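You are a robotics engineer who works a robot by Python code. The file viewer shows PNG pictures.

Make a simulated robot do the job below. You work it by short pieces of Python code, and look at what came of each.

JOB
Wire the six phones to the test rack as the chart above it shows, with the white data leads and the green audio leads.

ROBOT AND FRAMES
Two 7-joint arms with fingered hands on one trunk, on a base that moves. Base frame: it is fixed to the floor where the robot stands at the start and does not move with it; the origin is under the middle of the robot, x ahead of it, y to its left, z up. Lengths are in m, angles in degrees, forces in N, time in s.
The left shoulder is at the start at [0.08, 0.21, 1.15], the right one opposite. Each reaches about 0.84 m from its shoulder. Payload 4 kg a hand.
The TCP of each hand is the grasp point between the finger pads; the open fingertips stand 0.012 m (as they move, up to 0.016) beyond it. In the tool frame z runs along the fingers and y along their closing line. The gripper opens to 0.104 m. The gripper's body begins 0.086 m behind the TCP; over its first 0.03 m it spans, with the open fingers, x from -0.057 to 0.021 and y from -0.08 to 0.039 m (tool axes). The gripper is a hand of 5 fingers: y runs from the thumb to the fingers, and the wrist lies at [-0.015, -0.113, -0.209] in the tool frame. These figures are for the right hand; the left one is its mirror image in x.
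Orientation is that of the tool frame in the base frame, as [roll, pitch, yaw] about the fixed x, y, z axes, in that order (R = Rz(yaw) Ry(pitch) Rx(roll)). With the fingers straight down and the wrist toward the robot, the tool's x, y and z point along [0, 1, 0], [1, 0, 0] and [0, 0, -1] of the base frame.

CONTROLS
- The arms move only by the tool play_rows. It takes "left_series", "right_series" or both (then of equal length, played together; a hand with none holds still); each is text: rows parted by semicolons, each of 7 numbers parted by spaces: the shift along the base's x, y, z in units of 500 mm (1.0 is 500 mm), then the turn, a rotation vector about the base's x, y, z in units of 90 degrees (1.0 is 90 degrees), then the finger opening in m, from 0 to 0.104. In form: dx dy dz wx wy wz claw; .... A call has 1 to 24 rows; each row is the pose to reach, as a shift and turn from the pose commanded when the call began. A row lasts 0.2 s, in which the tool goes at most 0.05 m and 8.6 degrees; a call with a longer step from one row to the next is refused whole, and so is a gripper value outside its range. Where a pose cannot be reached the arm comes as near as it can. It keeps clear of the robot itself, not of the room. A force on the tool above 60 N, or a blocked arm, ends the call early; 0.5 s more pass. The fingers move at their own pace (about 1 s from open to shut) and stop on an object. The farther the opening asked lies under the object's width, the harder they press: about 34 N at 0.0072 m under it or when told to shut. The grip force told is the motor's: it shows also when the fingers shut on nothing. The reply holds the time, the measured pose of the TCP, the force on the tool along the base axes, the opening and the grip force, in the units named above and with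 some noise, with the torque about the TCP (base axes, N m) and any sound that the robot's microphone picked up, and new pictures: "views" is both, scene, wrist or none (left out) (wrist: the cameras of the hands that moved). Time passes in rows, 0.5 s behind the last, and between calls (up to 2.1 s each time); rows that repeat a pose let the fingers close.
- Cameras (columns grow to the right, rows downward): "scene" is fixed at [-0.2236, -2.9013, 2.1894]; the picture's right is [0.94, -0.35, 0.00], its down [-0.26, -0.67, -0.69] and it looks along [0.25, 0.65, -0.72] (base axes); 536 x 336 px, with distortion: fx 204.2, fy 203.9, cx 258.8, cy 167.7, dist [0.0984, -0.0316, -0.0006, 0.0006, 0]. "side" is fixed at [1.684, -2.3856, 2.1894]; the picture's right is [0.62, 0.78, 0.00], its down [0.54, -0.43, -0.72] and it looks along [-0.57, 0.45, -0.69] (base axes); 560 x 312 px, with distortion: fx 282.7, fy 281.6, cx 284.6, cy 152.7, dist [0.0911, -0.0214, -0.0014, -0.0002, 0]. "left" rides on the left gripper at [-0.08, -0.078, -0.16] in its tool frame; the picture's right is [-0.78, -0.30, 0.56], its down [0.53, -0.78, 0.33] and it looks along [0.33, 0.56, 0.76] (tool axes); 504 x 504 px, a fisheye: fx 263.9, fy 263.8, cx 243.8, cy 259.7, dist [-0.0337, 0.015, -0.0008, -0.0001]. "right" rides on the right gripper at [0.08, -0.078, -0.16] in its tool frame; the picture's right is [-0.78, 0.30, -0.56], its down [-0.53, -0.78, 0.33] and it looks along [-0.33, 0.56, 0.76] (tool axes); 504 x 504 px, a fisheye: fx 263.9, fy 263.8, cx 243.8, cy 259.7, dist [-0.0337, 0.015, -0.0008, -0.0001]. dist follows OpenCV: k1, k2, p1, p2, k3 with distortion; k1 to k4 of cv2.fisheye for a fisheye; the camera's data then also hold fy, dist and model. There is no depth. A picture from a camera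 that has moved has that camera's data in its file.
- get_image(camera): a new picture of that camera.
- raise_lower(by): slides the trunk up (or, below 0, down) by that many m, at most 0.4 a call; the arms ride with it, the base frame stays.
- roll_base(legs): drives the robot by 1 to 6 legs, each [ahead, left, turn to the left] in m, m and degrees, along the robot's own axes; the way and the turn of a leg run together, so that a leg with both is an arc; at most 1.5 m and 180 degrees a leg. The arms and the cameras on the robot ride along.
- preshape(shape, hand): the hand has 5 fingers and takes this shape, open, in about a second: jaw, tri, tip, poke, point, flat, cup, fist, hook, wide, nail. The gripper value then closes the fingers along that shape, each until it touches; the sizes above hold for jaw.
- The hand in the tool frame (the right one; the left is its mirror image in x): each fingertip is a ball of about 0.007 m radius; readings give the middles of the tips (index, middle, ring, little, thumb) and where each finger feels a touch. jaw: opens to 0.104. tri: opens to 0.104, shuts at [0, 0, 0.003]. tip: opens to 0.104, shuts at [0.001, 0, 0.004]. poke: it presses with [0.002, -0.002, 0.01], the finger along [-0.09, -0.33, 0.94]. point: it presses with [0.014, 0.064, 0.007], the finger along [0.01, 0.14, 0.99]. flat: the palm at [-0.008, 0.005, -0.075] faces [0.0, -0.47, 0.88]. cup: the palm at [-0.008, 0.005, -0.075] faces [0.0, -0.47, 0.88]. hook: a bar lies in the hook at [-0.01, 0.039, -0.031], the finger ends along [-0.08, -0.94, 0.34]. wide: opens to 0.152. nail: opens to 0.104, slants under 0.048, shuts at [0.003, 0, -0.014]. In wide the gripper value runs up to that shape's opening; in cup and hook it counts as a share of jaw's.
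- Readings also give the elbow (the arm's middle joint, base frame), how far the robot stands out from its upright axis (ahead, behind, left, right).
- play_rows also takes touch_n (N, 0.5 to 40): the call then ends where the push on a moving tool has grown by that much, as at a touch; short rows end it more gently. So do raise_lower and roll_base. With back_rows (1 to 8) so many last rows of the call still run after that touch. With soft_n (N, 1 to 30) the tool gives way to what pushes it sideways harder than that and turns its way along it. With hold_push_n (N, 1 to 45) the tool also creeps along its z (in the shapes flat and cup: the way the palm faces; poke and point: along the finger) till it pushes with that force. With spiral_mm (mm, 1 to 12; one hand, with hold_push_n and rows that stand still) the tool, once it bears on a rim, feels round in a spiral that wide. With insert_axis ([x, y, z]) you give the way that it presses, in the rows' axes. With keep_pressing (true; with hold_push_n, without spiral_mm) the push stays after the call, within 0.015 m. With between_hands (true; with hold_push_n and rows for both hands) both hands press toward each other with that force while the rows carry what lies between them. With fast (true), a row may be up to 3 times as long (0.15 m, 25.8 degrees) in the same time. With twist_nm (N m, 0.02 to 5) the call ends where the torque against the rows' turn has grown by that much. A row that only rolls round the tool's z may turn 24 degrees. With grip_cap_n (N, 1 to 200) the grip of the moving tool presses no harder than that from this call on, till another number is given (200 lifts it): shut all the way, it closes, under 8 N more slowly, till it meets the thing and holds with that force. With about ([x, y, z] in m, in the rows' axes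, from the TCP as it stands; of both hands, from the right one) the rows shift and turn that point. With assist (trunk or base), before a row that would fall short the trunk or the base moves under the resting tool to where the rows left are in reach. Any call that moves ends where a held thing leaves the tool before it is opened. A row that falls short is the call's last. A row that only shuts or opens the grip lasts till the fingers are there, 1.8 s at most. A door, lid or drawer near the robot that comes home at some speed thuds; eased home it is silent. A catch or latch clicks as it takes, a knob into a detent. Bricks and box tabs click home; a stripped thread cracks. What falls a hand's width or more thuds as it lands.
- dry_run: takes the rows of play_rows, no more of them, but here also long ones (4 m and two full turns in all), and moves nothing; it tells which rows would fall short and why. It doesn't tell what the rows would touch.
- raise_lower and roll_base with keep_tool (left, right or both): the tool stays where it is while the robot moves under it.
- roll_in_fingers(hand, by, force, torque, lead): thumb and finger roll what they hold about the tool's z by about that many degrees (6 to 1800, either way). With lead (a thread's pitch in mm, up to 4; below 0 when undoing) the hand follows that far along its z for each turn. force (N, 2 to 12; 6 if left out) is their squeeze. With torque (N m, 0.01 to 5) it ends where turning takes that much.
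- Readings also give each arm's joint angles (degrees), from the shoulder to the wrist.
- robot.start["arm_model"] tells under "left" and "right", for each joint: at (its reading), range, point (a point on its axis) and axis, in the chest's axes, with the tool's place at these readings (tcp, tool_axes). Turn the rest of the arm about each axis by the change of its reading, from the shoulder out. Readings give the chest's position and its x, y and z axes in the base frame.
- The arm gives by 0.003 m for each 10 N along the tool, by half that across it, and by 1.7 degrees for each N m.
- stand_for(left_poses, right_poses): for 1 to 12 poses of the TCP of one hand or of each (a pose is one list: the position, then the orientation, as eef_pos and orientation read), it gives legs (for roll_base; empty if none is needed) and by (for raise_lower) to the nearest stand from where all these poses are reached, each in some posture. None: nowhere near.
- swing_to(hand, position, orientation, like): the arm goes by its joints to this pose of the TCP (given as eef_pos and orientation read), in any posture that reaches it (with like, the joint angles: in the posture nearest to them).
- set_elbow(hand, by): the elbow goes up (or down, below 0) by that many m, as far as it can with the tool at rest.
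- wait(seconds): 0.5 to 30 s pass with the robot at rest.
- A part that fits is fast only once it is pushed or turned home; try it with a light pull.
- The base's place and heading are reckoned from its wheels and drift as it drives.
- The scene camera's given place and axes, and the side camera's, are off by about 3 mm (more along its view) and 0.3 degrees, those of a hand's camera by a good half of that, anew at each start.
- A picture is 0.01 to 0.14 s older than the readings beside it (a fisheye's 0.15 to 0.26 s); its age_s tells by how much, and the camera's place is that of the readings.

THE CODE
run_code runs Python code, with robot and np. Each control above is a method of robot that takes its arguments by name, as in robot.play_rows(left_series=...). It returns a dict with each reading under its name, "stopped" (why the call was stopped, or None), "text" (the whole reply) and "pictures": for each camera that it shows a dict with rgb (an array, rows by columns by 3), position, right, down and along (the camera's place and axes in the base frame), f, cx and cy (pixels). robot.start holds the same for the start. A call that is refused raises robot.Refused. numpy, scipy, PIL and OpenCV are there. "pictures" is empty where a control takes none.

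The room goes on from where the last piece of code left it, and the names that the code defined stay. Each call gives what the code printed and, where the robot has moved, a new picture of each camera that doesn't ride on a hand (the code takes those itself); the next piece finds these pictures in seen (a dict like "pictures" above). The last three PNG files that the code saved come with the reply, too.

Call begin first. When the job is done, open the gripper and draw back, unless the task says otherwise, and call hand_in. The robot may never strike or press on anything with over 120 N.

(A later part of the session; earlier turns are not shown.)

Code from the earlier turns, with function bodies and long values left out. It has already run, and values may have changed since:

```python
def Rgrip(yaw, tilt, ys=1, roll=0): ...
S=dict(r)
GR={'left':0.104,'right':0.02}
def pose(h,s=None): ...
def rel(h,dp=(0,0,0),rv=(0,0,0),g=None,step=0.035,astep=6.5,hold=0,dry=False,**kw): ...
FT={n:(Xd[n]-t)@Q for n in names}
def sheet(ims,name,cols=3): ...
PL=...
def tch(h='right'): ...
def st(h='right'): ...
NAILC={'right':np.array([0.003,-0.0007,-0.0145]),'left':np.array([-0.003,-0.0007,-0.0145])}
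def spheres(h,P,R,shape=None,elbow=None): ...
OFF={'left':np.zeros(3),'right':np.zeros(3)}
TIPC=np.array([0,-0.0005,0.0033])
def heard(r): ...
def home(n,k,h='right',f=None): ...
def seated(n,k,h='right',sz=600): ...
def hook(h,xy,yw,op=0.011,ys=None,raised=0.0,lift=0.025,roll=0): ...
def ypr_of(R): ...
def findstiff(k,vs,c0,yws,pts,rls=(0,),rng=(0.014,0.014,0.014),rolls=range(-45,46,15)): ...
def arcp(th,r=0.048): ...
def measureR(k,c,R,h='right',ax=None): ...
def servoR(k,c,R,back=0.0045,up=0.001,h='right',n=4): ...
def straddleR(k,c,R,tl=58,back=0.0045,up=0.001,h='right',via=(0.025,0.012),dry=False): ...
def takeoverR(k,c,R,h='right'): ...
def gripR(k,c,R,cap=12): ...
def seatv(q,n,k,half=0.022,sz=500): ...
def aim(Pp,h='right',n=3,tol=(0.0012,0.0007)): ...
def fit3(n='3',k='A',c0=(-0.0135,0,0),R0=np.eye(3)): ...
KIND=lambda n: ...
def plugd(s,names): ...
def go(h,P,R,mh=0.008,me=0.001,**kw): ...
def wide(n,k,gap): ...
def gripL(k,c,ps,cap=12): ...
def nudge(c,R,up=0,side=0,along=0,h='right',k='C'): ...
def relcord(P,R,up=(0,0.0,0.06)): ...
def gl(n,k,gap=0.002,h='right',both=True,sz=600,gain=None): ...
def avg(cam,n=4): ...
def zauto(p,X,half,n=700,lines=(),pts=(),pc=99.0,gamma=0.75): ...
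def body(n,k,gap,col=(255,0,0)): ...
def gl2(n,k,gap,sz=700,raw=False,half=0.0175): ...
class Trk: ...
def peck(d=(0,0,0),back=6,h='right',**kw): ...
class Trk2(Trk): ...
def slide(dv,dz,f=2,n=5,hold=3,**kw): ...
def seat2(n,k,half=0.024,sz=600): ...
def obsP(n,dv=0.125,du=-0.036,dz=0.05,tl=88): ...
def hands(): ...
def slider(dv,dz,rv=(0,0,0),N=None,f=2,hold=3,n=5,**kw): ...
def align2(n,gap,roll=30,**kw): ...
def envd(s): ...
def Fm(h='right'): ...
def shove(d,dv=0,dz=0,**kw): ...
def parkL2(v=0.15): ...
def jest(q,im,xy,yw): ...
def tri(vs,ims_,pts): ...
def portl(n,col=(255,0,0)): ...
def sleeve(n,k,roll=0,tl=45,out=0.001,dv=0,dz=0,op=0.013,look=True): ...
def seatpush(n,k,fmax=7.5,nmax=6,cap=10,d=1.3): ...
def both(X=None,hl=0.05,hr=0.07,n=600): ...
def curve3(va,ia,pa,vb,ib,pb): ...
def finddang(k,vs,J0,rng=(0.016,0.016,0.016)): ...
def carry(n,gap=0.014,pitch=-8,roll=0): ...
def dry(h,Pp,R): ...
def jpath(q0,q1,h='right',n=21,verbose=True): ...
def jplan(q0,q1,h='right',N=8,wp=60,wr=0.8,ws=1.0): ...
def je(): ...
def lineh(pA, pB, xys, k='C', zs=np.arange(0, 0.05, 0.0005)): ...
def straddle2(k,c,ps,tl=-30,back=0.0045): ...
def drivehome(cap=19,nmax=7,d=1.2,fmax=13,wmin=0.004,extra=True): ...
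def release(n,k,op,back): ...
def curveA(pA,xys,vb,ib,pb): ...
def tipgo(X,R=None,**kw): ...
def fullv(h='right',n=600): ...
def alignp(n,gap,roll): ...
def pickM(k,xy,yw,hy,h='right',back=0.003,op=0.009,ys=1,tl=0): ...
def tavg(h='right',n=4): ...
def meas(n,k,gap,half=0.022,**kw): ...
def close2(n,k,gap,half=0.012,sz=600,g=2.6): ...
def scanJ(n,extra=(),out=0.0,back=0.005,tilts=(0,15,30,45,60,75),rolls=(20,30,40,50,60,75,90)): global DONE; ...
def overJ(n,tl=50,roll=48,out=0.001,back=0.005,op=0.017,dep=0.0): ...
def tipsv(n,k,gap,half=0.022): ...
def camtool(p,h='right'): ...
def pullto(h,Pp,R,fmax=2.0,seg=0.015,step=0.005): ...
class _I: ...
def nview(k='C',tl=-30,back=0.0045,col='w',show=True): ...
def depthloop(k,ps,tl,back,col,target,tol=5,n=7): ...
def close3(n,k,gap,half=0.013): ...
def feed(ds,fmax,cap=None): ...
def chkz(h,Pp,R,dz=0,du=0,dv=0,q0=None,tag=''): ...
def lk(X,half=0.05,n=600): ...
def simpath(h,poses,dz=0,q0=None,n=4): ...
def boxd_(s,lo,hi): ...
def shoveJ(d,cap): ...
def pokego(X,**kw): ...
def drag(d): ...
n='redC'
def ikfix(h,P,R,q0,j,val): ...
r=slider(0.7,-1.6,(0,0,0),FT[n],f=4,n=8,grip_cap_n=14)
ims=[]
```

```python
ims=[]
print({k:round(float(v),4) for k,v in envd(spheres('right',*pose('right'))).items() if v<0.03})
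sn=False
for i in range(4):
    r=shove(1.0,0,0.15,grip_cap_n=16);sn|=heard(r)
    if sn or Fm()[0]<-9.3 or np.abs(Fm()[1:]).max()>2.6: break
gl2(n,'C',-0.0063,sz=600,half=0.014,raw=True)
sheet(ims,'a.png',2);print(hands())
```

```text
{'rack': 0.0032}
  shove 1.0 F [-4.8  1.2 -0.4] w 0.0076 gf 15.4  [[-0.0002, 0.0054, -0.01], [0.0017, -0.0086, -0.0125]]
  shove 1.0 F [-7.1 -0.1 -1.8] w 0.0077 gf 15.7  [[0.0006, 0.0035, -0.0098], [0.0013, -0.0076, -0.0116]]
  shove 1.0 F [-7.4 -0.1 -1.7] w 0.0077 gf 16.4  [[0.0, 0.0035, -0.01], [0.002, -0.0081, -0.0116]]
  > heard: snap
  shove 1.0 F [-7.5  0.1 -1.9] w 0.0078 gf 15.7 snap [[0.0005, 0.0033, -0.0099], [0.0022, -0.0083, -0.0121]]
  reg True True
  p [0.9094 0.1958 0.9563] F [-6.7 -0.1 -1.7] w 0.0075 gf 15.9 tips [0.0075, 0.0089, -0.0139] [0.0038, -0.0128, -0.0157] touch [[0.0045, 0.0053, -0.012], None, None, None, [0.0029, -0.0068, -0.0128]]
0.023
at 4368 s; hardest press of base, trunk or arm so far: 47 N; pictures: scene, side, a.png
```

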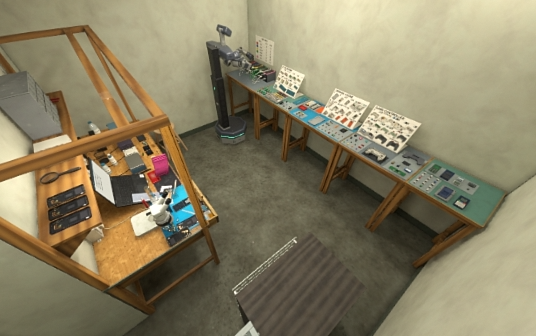

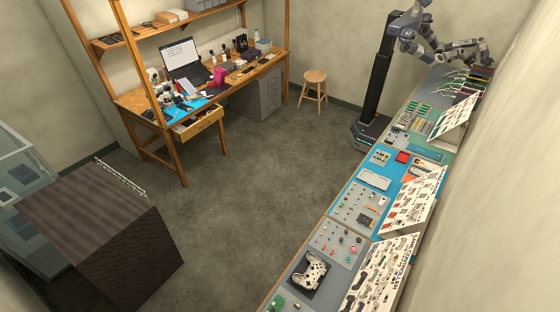

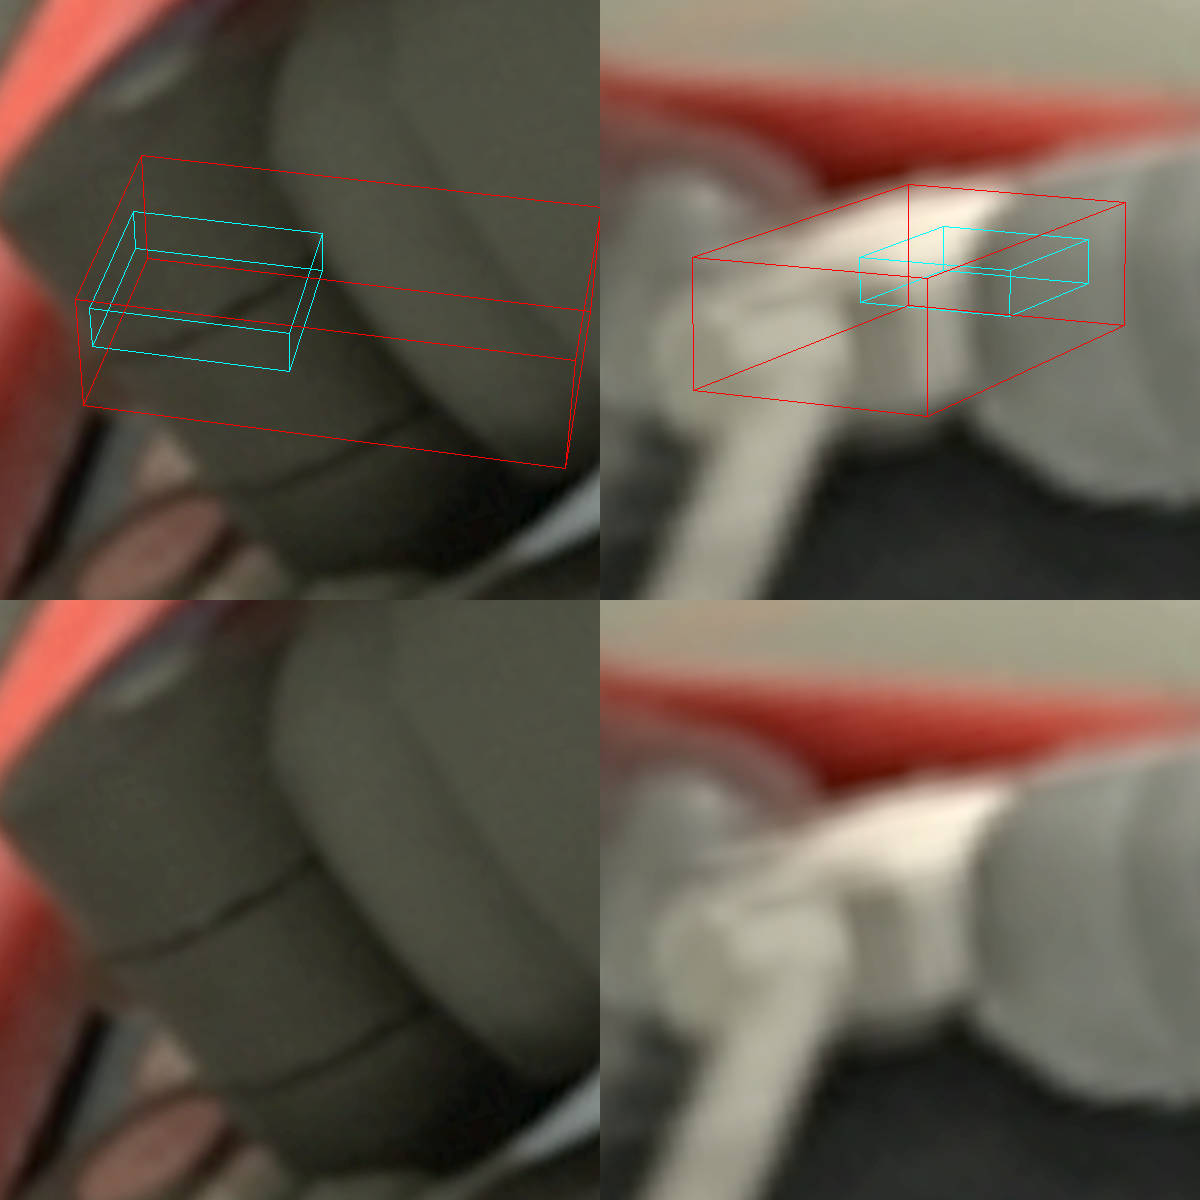

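```python
import inspect
st();print(hands())
shove(0.7)
F=Fm()
if F[0]>-8: shove(0.6)
st()
ims=[]
seat2('redC','C')
sheet(ims,'a.png',2)
```

```text
p [0.9094 0.1958 0.9563] F [-6.7 -0.1 -1.7] w 0.0075 gf 15.9 tips [0.0075, 0.0089, -0.0139] [0.0038, -0.0128, -0.0157] touch [[0.0045, 0.0053, -0.012], None, None, None, [0.0029, -0.0068, -0.0128]]
0.023
  shove 0.7 F [-3.9 -4.4 -2.2] w 0.0002 gf 16.5  []
  shove 0.6 F [-6.1 -4.9 -2.2] w 0.0002 gf 16.0  []
  p [0.9112 0.191  0.9547] F [-6.1 -4.9 -2.2] w 0.0002 gf 16.0 tips [0.0055, 0.0013, -0.0146] [0.0026, -0.0062, -0.0163] touch None
  reg True
  reg True
at 4371 s; hardest press of base, trunk or arm so far: 47 N; pictures: scene, side, a.png
```

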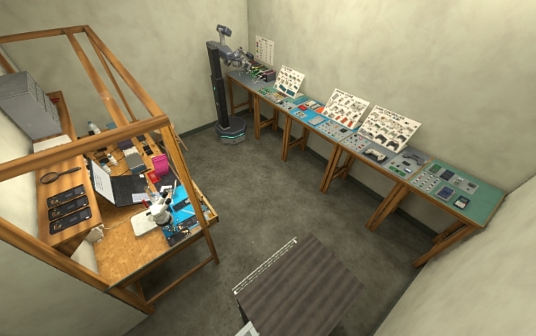

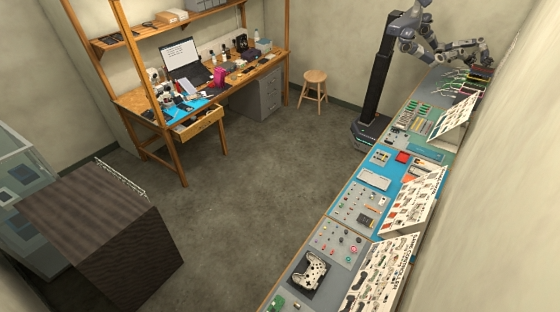

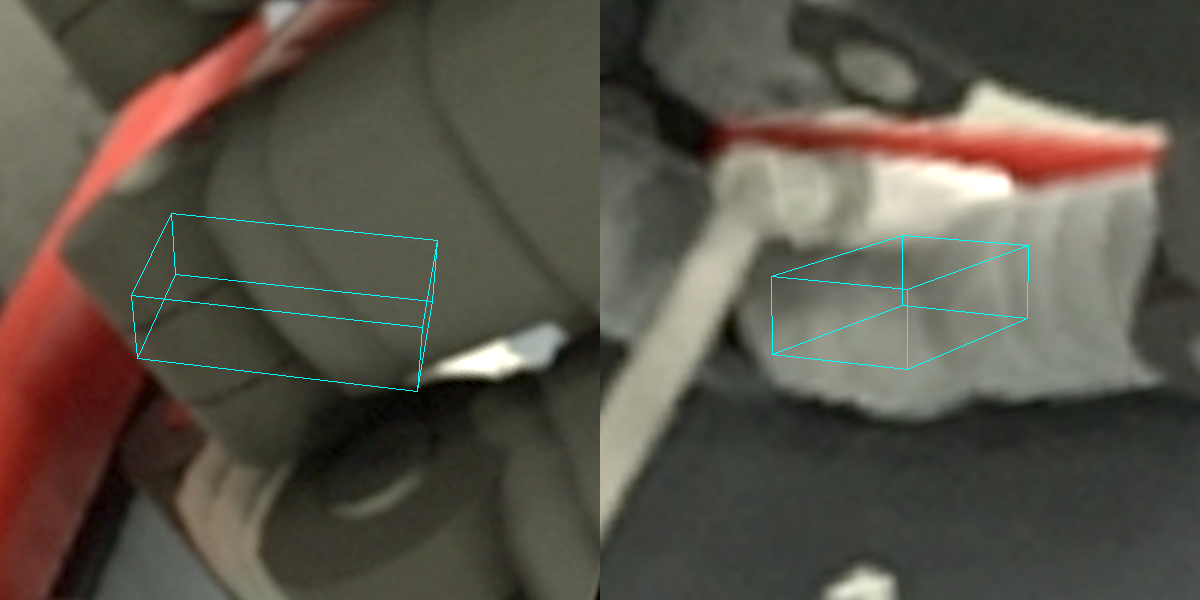

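```python
ims=[]
xl=avg('left',2);xr=avg('right',2)
for x in (xl,xr):
    ims.append(zauto(x,FT['redC']+[0,0,0],0.07,700,lines=body('redC','C',-PL['C']['l'],(0,255,255))))
sheet(ims,'a.png',2)
print(FT['redC']);P,R=pose('right');print(P,R.round(2))
tips=np.array(S['right_fingertips']);print((P+tips@R.T).round(4))
print(S['text'] if 'text' in S else '')
```

```text
[0.9077 0.1947 0.9619]
[0.9112 0.191  0.9547] [[-0.65  0.    0.76]
 [ 0.03  1.    0.02]
 [-0.76  0.04 -0.65]]
[[0.8965 0.1921 0.9601]
 [0.8736 0.1866 0.9993]
 [0.8787 0.1848 1.0157]
 [0.8829 0.1835 1.0282]
 [0.8971 0.1845 0.9631]]
clock: 4372.4
left_eef_pos: [0.9544, 0.4405, 1.0183]
left_orientation: [-142.3, -63.1, -30.3]
left_contact_force: [0.2, 0.3, -0.1]
left_mean force: [-0.16, 0.07, -0.05]
left_torque: [0.03, 0.01, -0.03]
left_grip_width: 0.0
left_grasp_force: 4.9
left_shape: nail
left_fingertips: [[-0.0045, 0.0027, -0.0136], [0.0084, -0.0034, -0.0563], [0.0245, -0.0051, -0.0641], [0.0361, -0.0061, -0.0693], [-0.0034, -0.0077, -0.0149]]
left_joint angles: [38.8, 53.2, -30.0, 59.7, 77.0, -70.5, -148.4]
left_elbow: [0.504, 0.384, 1.0305]
right_eef_pos: [0.823, 0.4316, 0.9539]
right_orientation: [176.7, 49.1, -166.0]
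right_contact_force: [-4.2, -6.1, -1.5]
right_mean force: [-4.33, -6.48, -2.25]
right_torque: [0.02, -0.06, 0.05]
right_grip_width: 0.0002
right_grasp_force: 15.8
right_shape: nail
right_fingertips: [[0.0055, 0.0013, -0.0146], [-0.0093, -0.0028, -0.0577], [-0.0251, -0.0039, -0.0646], [-0.0373, -0.0048, -0.0696], [0.0026, -0.0062, -0.0163]]
right_joint angles: [-31.5, 67.4, -66.0, 39.6, 24.0, -32.8, -21.1]
right_elbow: [0.6897, -0.0244, 1.1075]
trunk travel left (down, up): [-0.603, 0.237]
robot x, y, heading: [0.3566, -0.0333, 15.3]
stands out: [0.702, 0.27, 0.473, 0.298]
chest position: [0.3595, -0.0301, 1.2291]
chest axes: [[0.9641, 0.2654, -0.0023], [-0.2654, 0.9641, -0.001], [0.0019, 0.0016, 1.0]]
hardest press of base, trunk or arm so far: 47 N
stops so far: 1
at 4372 s; hardest press of base, trunk or arm so far: 47 N; pictures: scene, side, a.png
```

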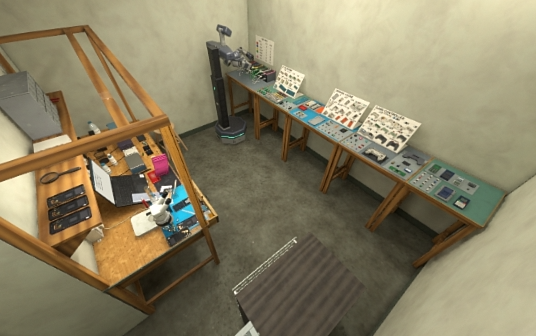

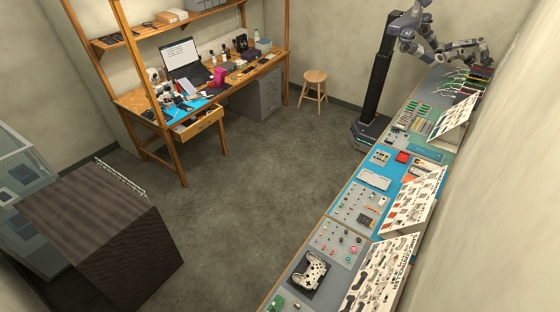

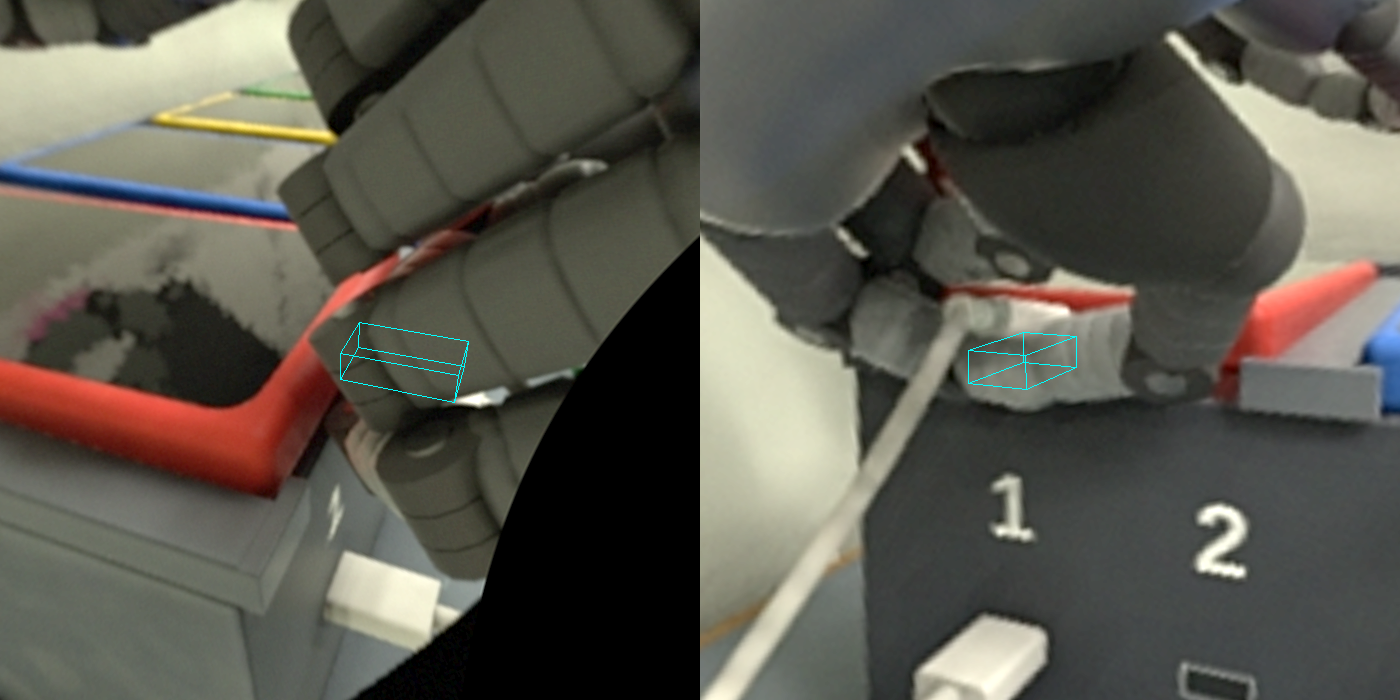

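```python
print(GR,OFF)
r=rel('right',[-0.0015,0,-0.002],step=0.0006,hold=3);st();print(r['stopped'],heard(r))
r=rel('right',[-0.0005,0,-0.003],step=0.0006,hold=3);st();print(r['stopped'],heard(r),hands())
ims=[]
xl=avg('left',2);xr=avg('right',2)
for x in (xl,xr):
    ims.append(zauto(x,FT['redC']+[0,0,0],0.05,700,lines=body('redC','C',-PL['C']['l'],(0,255,255))))
sheet(ims,'a.png',2)
```

```text
{'left': 0.0, 'right': 0} {'left': array([-0.0015,  0.0043, -0.0039]), 'right': array([-0.0007,  0.0019, -0.001 ])}
  p [0.91   0.1917 0.9517] F [-3.3 -3.5 -1.2] w 0.0002 gf 16.2 tips [0.0055, 0.0013, -0.0146] [0.0026, -0.0062, -0.0163] touch None
None False
STOPPED: stopped in row 8 (right hand): the held thing left the tool; the commanded pose is now the measured one
  p [0.9119 0.1926 0.9518] F [-0.6 -2.  -0.1] w 0.0002 gf 16.3 tips [0.0055, 0.0013, -0.0146] [0.0011, -0.0056, -0.0156] touch None
stopped in row 8 (right hand): the held thing left the tool; the commanded pose is now the measured one False 0.025
at 4378 s; hardest press of base, trunk or arm so far: 47 N; pictures: scene, side, a.png
```

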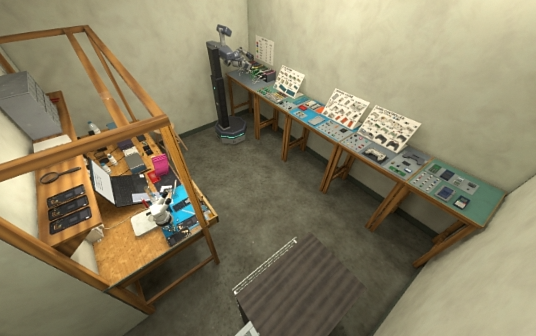

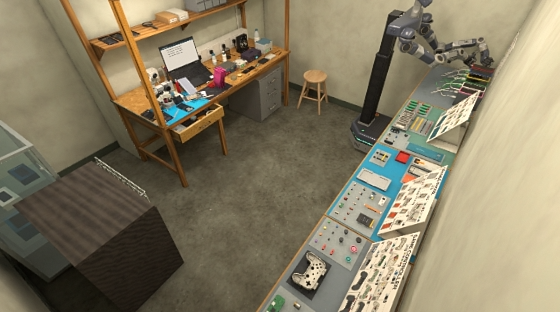

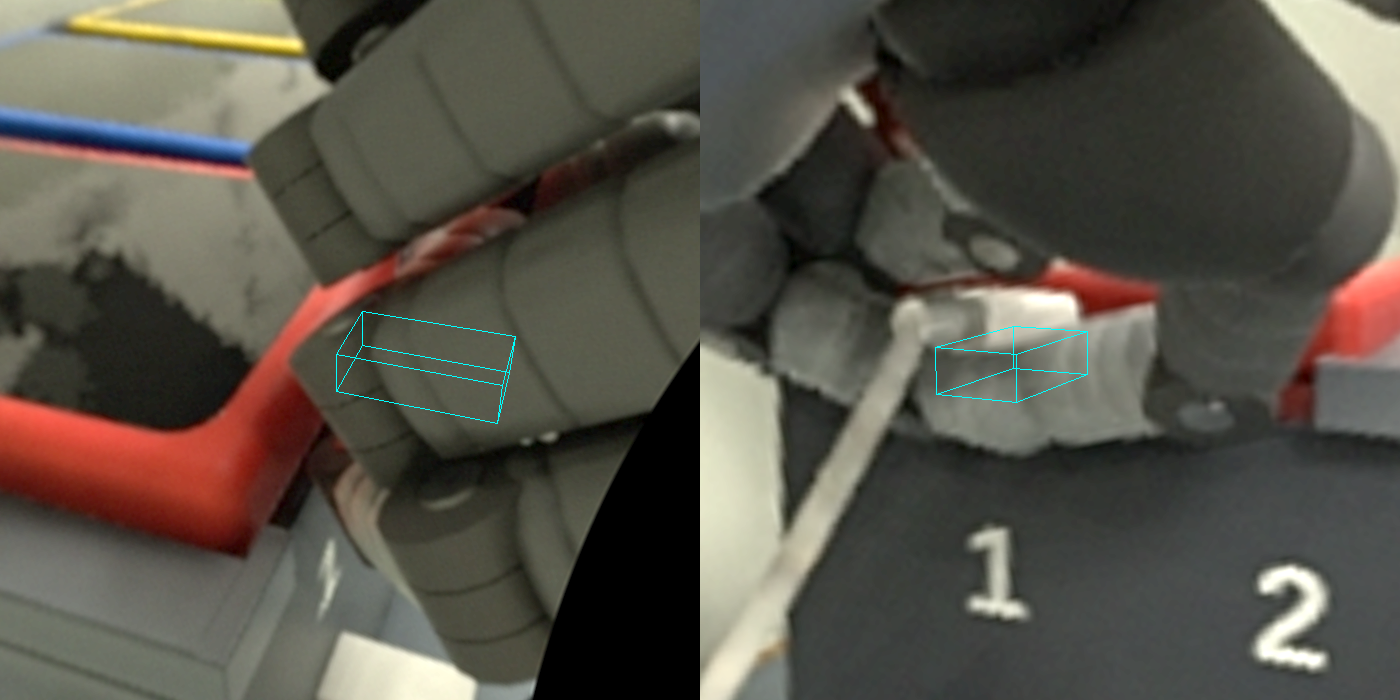

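```python
r=rel('right',[0,-0.001,-0.003],step=0.0006,hold=3);st();print(r['stopped'],heard(r),hands())
ims=[]
xl=avg('left',2);xr=avg('right',2)
for x in (xl,xr):
    ims.append(zauto(x,FT['redC']+[0,0,0],0.04,700,lines=body('redC','C',-PL['C']['l'],(0,255,255))))
sheet(ims,'a.png',2)
```

```text
p [0.9113 0.192  0.9479] F [-1.9 -0.9  1.7] w 0.0002 gf 15.8 tips [0.005, 0.0019, -0.0143] [0.0011, -0.0056, -0.0156] touch None
None False 0.028
at 4383 s; hardest press of base, trunk or arm so far: 47 N; pictures: scene, side, a.png
```

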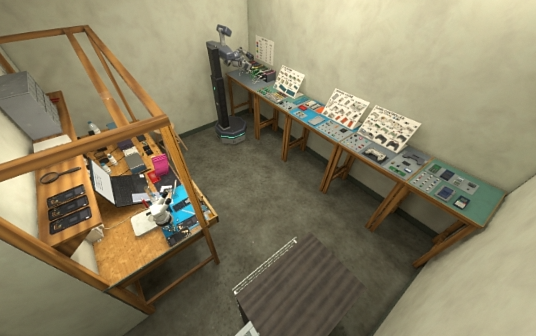

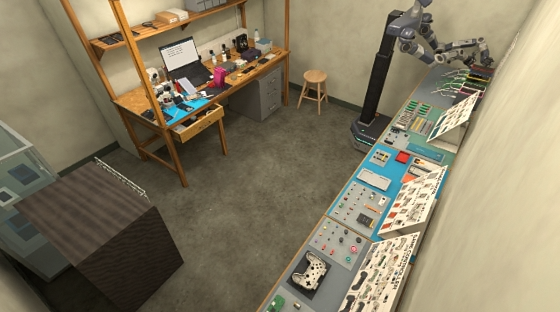

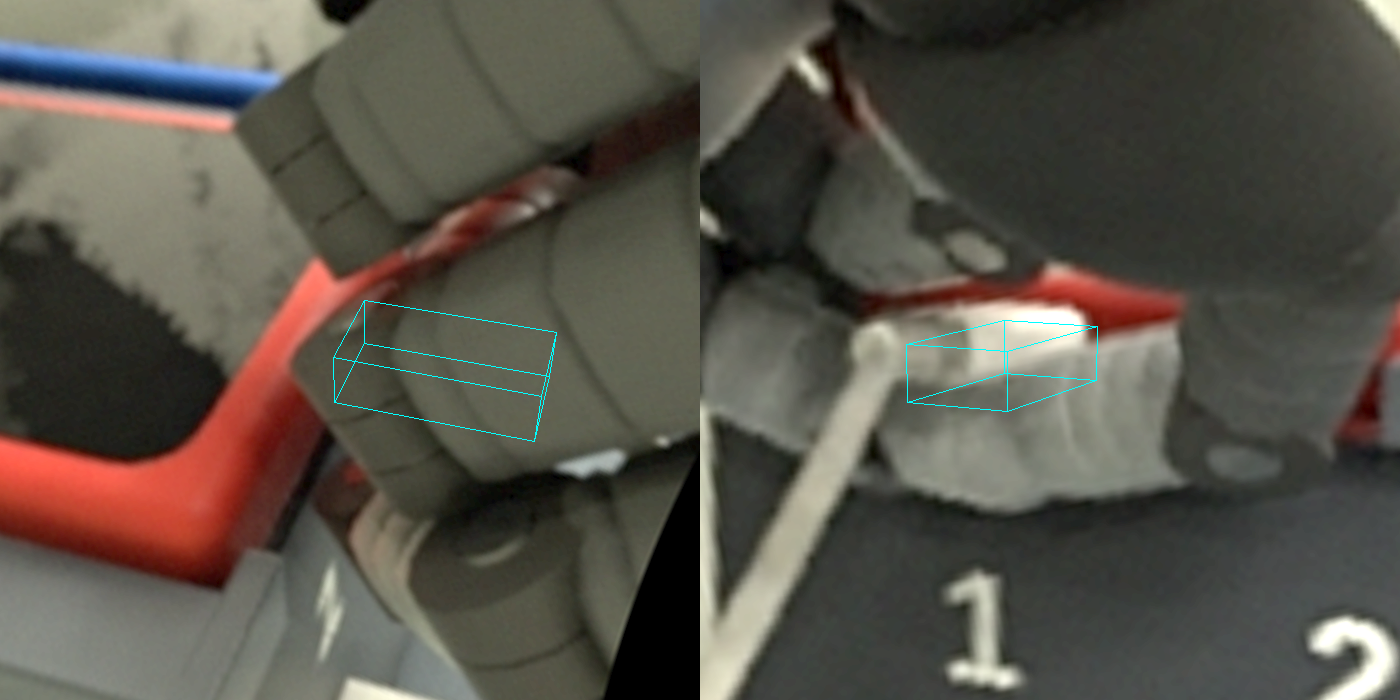

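```python
r=rel('right',[-0.002,0,0.0],step=0.0006,hold=3);st();print(r['stopped'],heard(r),hands())
r=rel('right',[-0.001,0,-0.003],step=0.0006,hold=3);st();print(r['stopped'],heard(r),hands())
ims=[]
xl=avg('left',2);xr=avg('right',2)
for x in (xl,xr):
    ims.append(zauto(x,FT['redC']+[0,0,0],0.04,700,lines=body('redC','C',-PL['C']['l'],(0,255,255))))
sheet(ims,'a.png',2)
```

```text
p [0.91   0.1918 0.947 ] F [ 0.5 -0.7  0.2] w 0.0002 gf 7.4 tips [0.005, 0.0019, -0.0143] [0.0022, -0.0067, -0.0151] touch None
None False 0.03
  p [0.909  0.1931 0.9445] F [-0.1 -0.4 -0.4] w 0.0002 gf 15.9 tips [0.0046, 0.0024, -0.0127] [0.0007, -0.0043, -0.015] touch None
None False 0.03
at 4388 s; hardest press of base, trunk or arm so far: 47 N; pictures: scene, side, a.png
```

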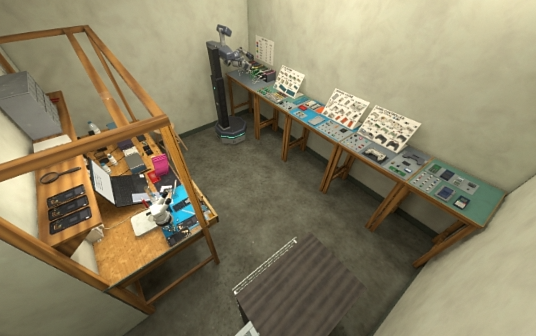

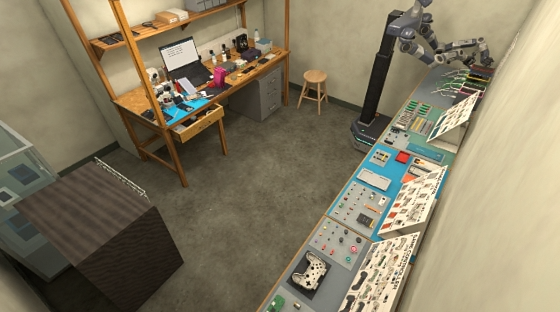

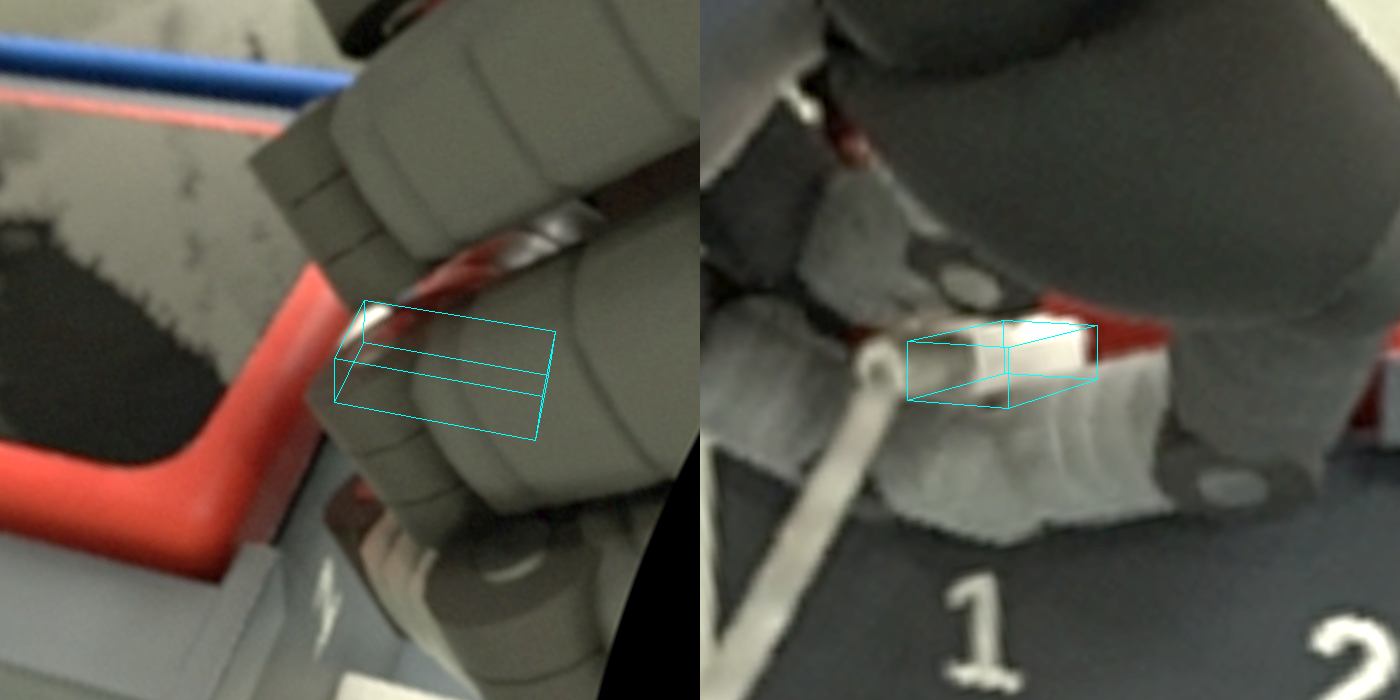

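```python
r=rel('right',[-0.004,0,-0.0015],step=0.0008,hold=2);st();print(r['stopped'],heard(r),hands())
r=rel('right',[0,0,0],g=0.010,hold=3,grip_cap_n=8);st();print(r['stopped'],heard(r),hands())
r=rel('right',[-0.002,0,0],g=0.022,hold=3,grip_cap_n=8);st();print(r['stopped'],heard(r),hands())
ims=[]
xl=avg('left',2);xr=avg('right',2)
for x in (xl,xr):
    ims.append(zauto(x,FT['redC']+[0,0,0],0.04,700,lines=body('redC','C',-PL['C']['l'],(0,255,255))))
sheet(ims,'a.png',2)
```

```text
p [0.9049 0.1931 0.9425] F [-0.2 -0.3  0.1] w 0.0002 gf 16.1 tips [0.0046, 0.0024, -0.0127] [0.0007, -0.0043, -0.015] touch None
None False 0.031
  p [0.9036 0.1929 0.9448] F [-0.3 -0.   0.4] w 0.0113 gf 0.1 tips [0.0025, 0.0131, -0.0131] [0.0032, -0.0129, -0.0149] touch [None, [-0.0048, 0.0049, -0.0247], None, None, None]
None False 0.031
  p [0.9032 0.1925 0.9432] F [-0.2  0.3  0.5] w 0.0216 gf 0.1 tips [0.0023, 0.0188, -0.0143] [0.003, -0.0189, -0.0144] touch None
None False 0.032
at 4396 s; hardest press of base, trunk or arm so far: 47 N; pictures: scene, side, a.png
```

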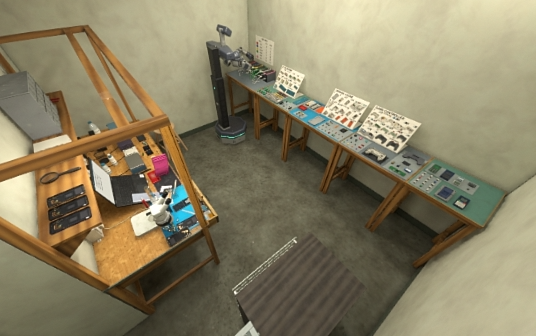

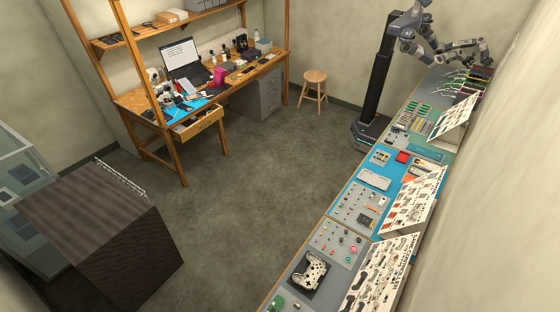

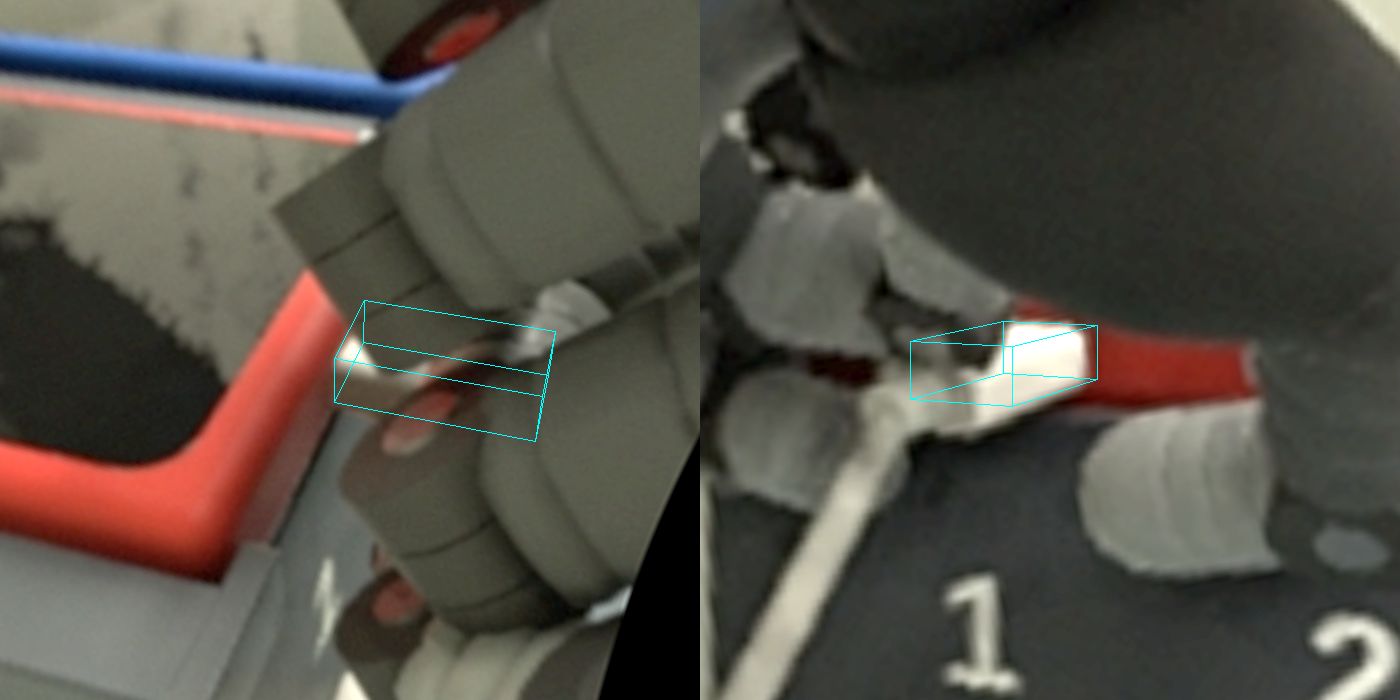

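```python
P,R=pose('right');tips=np.array(S['right_fingertips']);print(tips);print((P+tips@R.T+OFF['right']).round(4));print(tch('right'))
print(PL['C'])
ims=[]
xl=avg('left',4);xr=avg('right',4)
T=P+tips@R.T+OFF['right']
for x in (xl,xr):
    ims.append(zauto(x,FT['redC']+[-0.01,0,0],0.06,700,pts=list(T)))
sheet(ims,'a.png',2)
```

```text
[[ 0.0023  0.0188 -0.0143]
 [-0.0088 -0.0038 -0.0475]
 [-0.0253 -0.0072 -0.0562]
 [-0.0359 -0.0092 -0.062 ]
 [ 0.003  -0.0189 -0.0144]]
[[0.8905 0.2123 0.9516]
 [0.8727 0.1885 0.9808]
 [0.8769 0.1844 0.9988]
 [0.8794 0.1819 1.0105]
 [0.8901 0.1746 0.9497]]
None
{'L': np.float64(0.022239179734204414), 'W': np.float64(0.011767185455288131), 'H': np.float64(0.006153789460370548), 'l': 0.0063, 'w': 0.0079, 'h': 0.0022, 'sr': np.float64(0.0027221903666482953)}
at 4397 s; hardest press of base, trunk or arm so far: 47 N; pictures: scene, side, a.png
```

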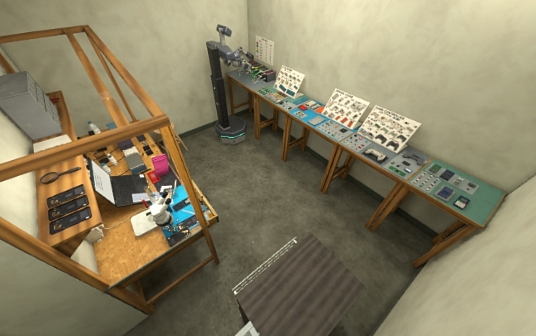

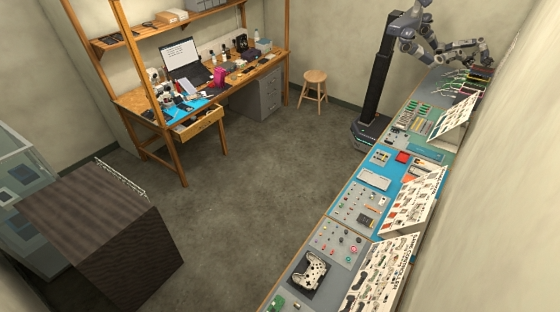

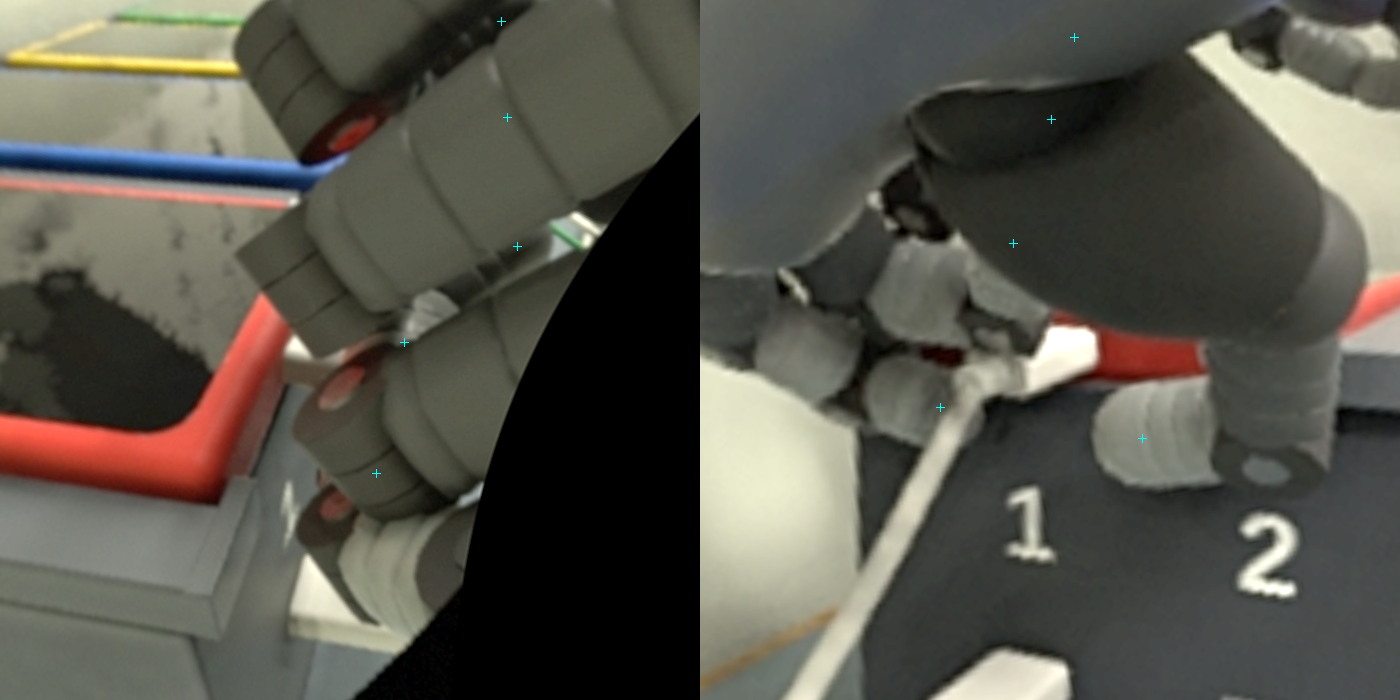

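```python
r=rel('right',[0,0.001,0.011],step=0.002,hold=2);st();print(r['stopped'],heard(r),hands())
ims=[]
xl=avg('left',3);xr=avg('right',3)
for x in (xl,xr):
    ims.append(zauto(x,FT['redC']+[-0.01,0,0],0.035,700,lines=body('redC','C',-PL['C']['l'],(0,255,255))))
sheet(ims,'a.png',2)
```

```text
p [0.9034 0.1938 0.9547] F [0.3 0.2 0.3] w 0.0216 gf 0.0 tips [0.0023, 0.0188, -0.0143] [0.003, -0.0189, -0.0144] touch None
None False 0.029
at 4399 s; hardest press of base, trunk or arm so far: 47 N; pictures: scene, side, a.png
```

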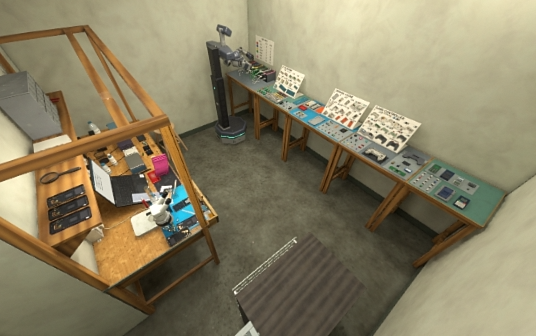

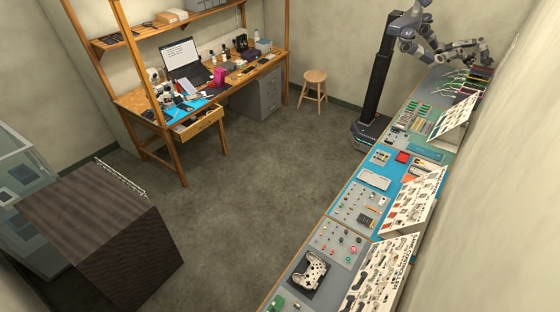

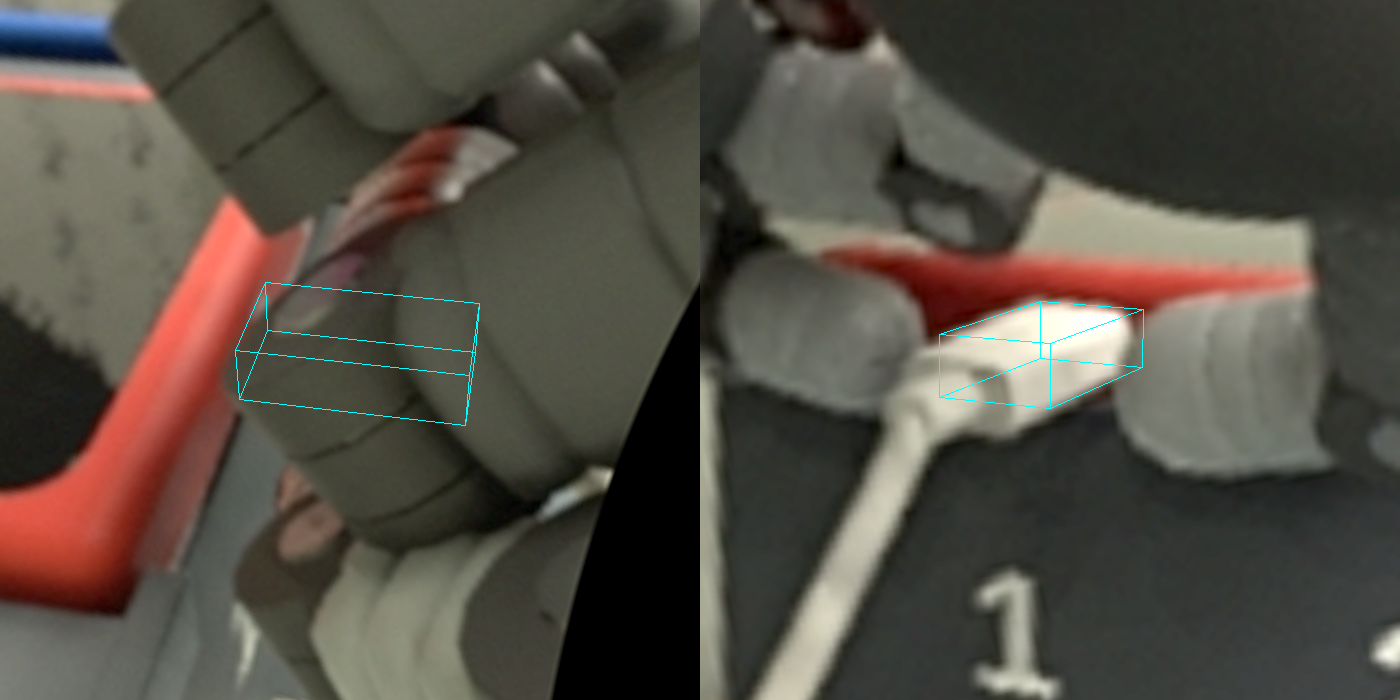

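```python
r=rel('right',[-0.010,-0.001,0.022],step=0.005,hold=2);st();print(r['stopped'],heard(r),hands())
ims=[]
xl=avg('left',3);xr=avg('right',3)
for x in (xl,xr):
    ims.append(zauto(x,FT['redC']+[-0.01,0,0],0.025,700,lines=body('redC','C',-PL['C']['l'],(0,255,255))))
for x in (xl,xr):
    ims.append(zauto(x,FT['redC']+[-0.01,0,0],0.025,700))
sheet(ims,'a.png',2)
```

```text
p [0.893  0.1916 0.978 ] F [ 0.2 -0.6  0.2] w 0.0216 gf 0.2 tips [0.0023, 0.0188, -0.0143] [0.003, -0.0189, -0.0144] touch None
None False 0.022
at 4402 s; hardest press of base, trunk or arm so far: 47 N; pictures: scene, side, a.png
```

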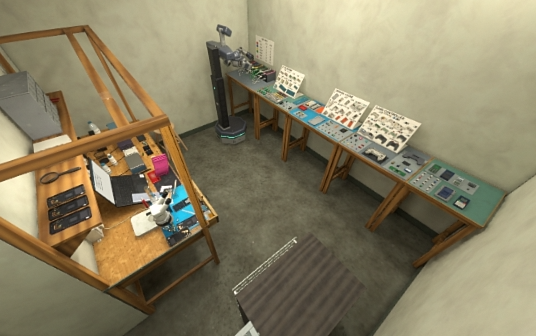

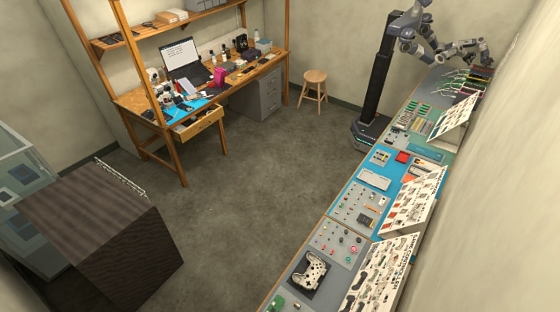

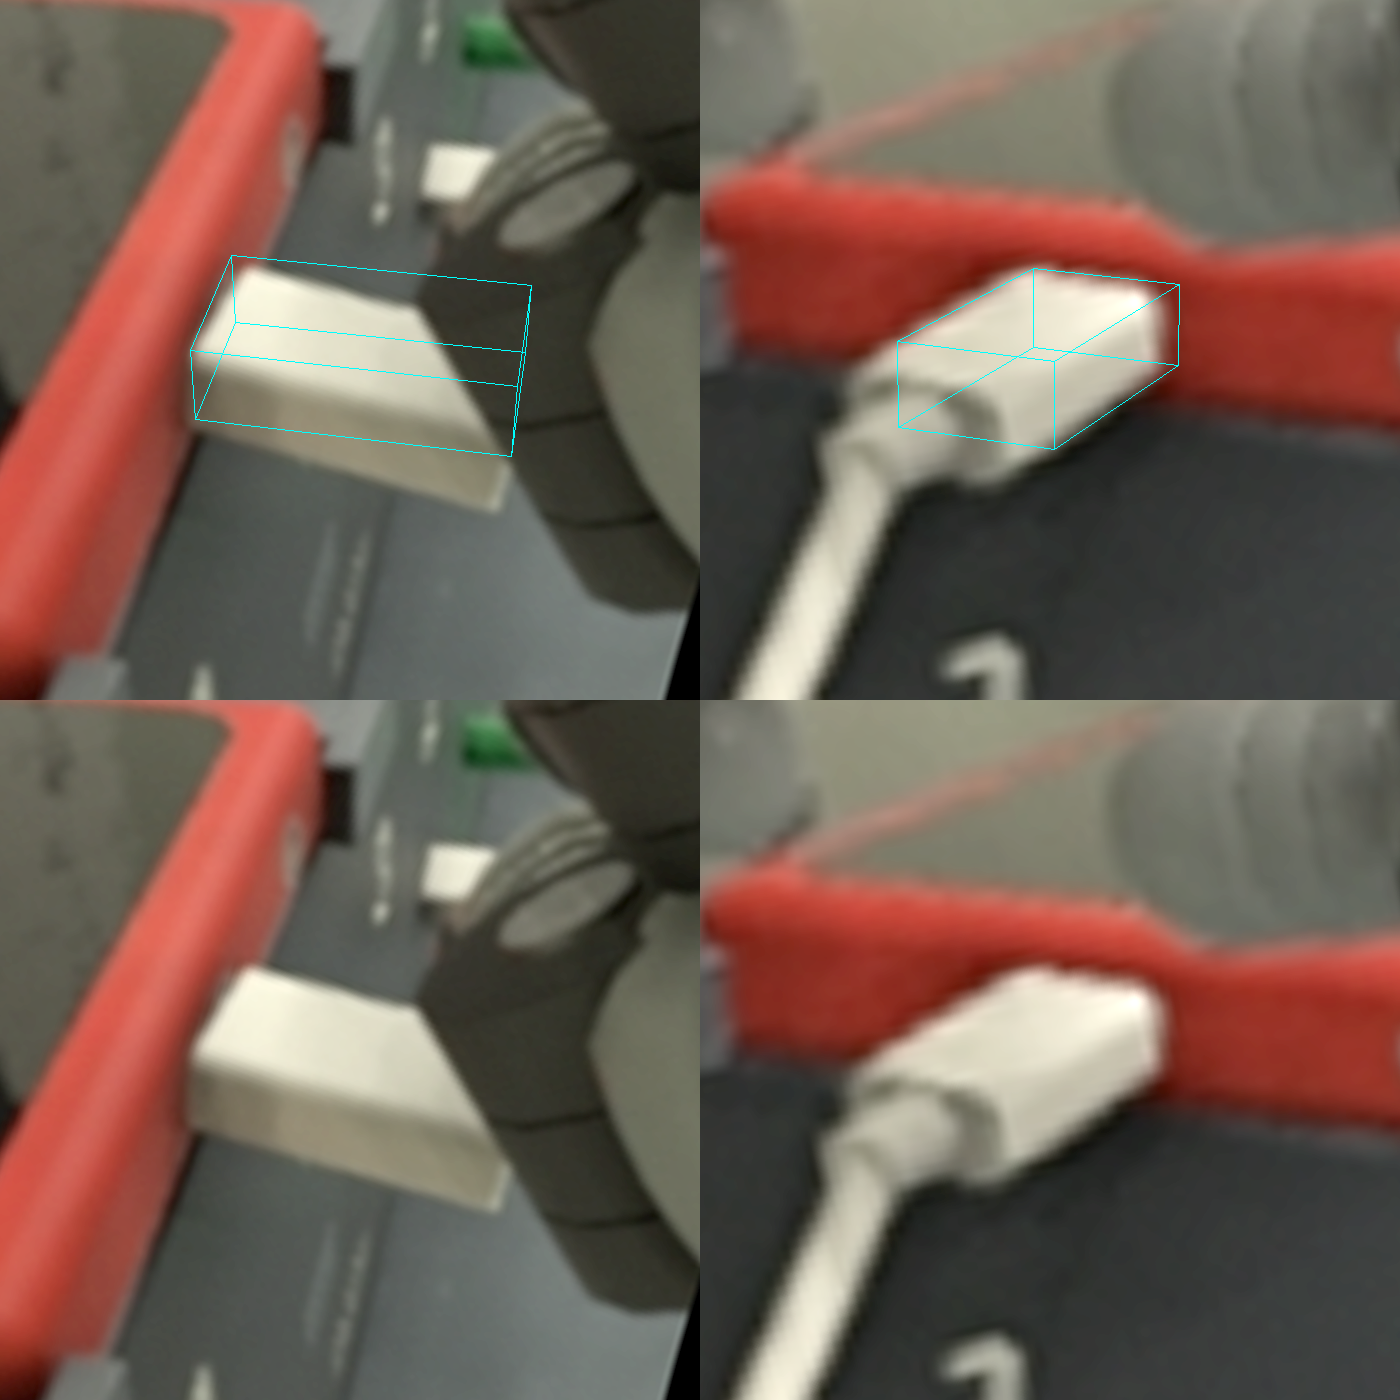

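```python
print(NAILC,TIPC)
P,R=pose('right');print(ypr_of(R), R.round(3)); print(Rgrip(0,50,1).round(3))
```

```text
{'right': array([ 0.003 , -0.0007, -0.0145]), 'left': array([-0.003 , -0.0007, -0.0145])} [ 0.     -0.0005  0.0033]
[177.5  49.2 176.6] [[-0.653 -0.002  0.758]
 [ 0.028  0.999  0.027]
 [-0.757  0.039 -0.652]]
[[-0.643  0.     0.766]
 [ 0.     1.     0.   ]
 [-0.766  0.    -0.643]]
at 4402 s; hardest press of base, trunk or arm so far: 47 N; pictures: none, as the robot has not moved
```

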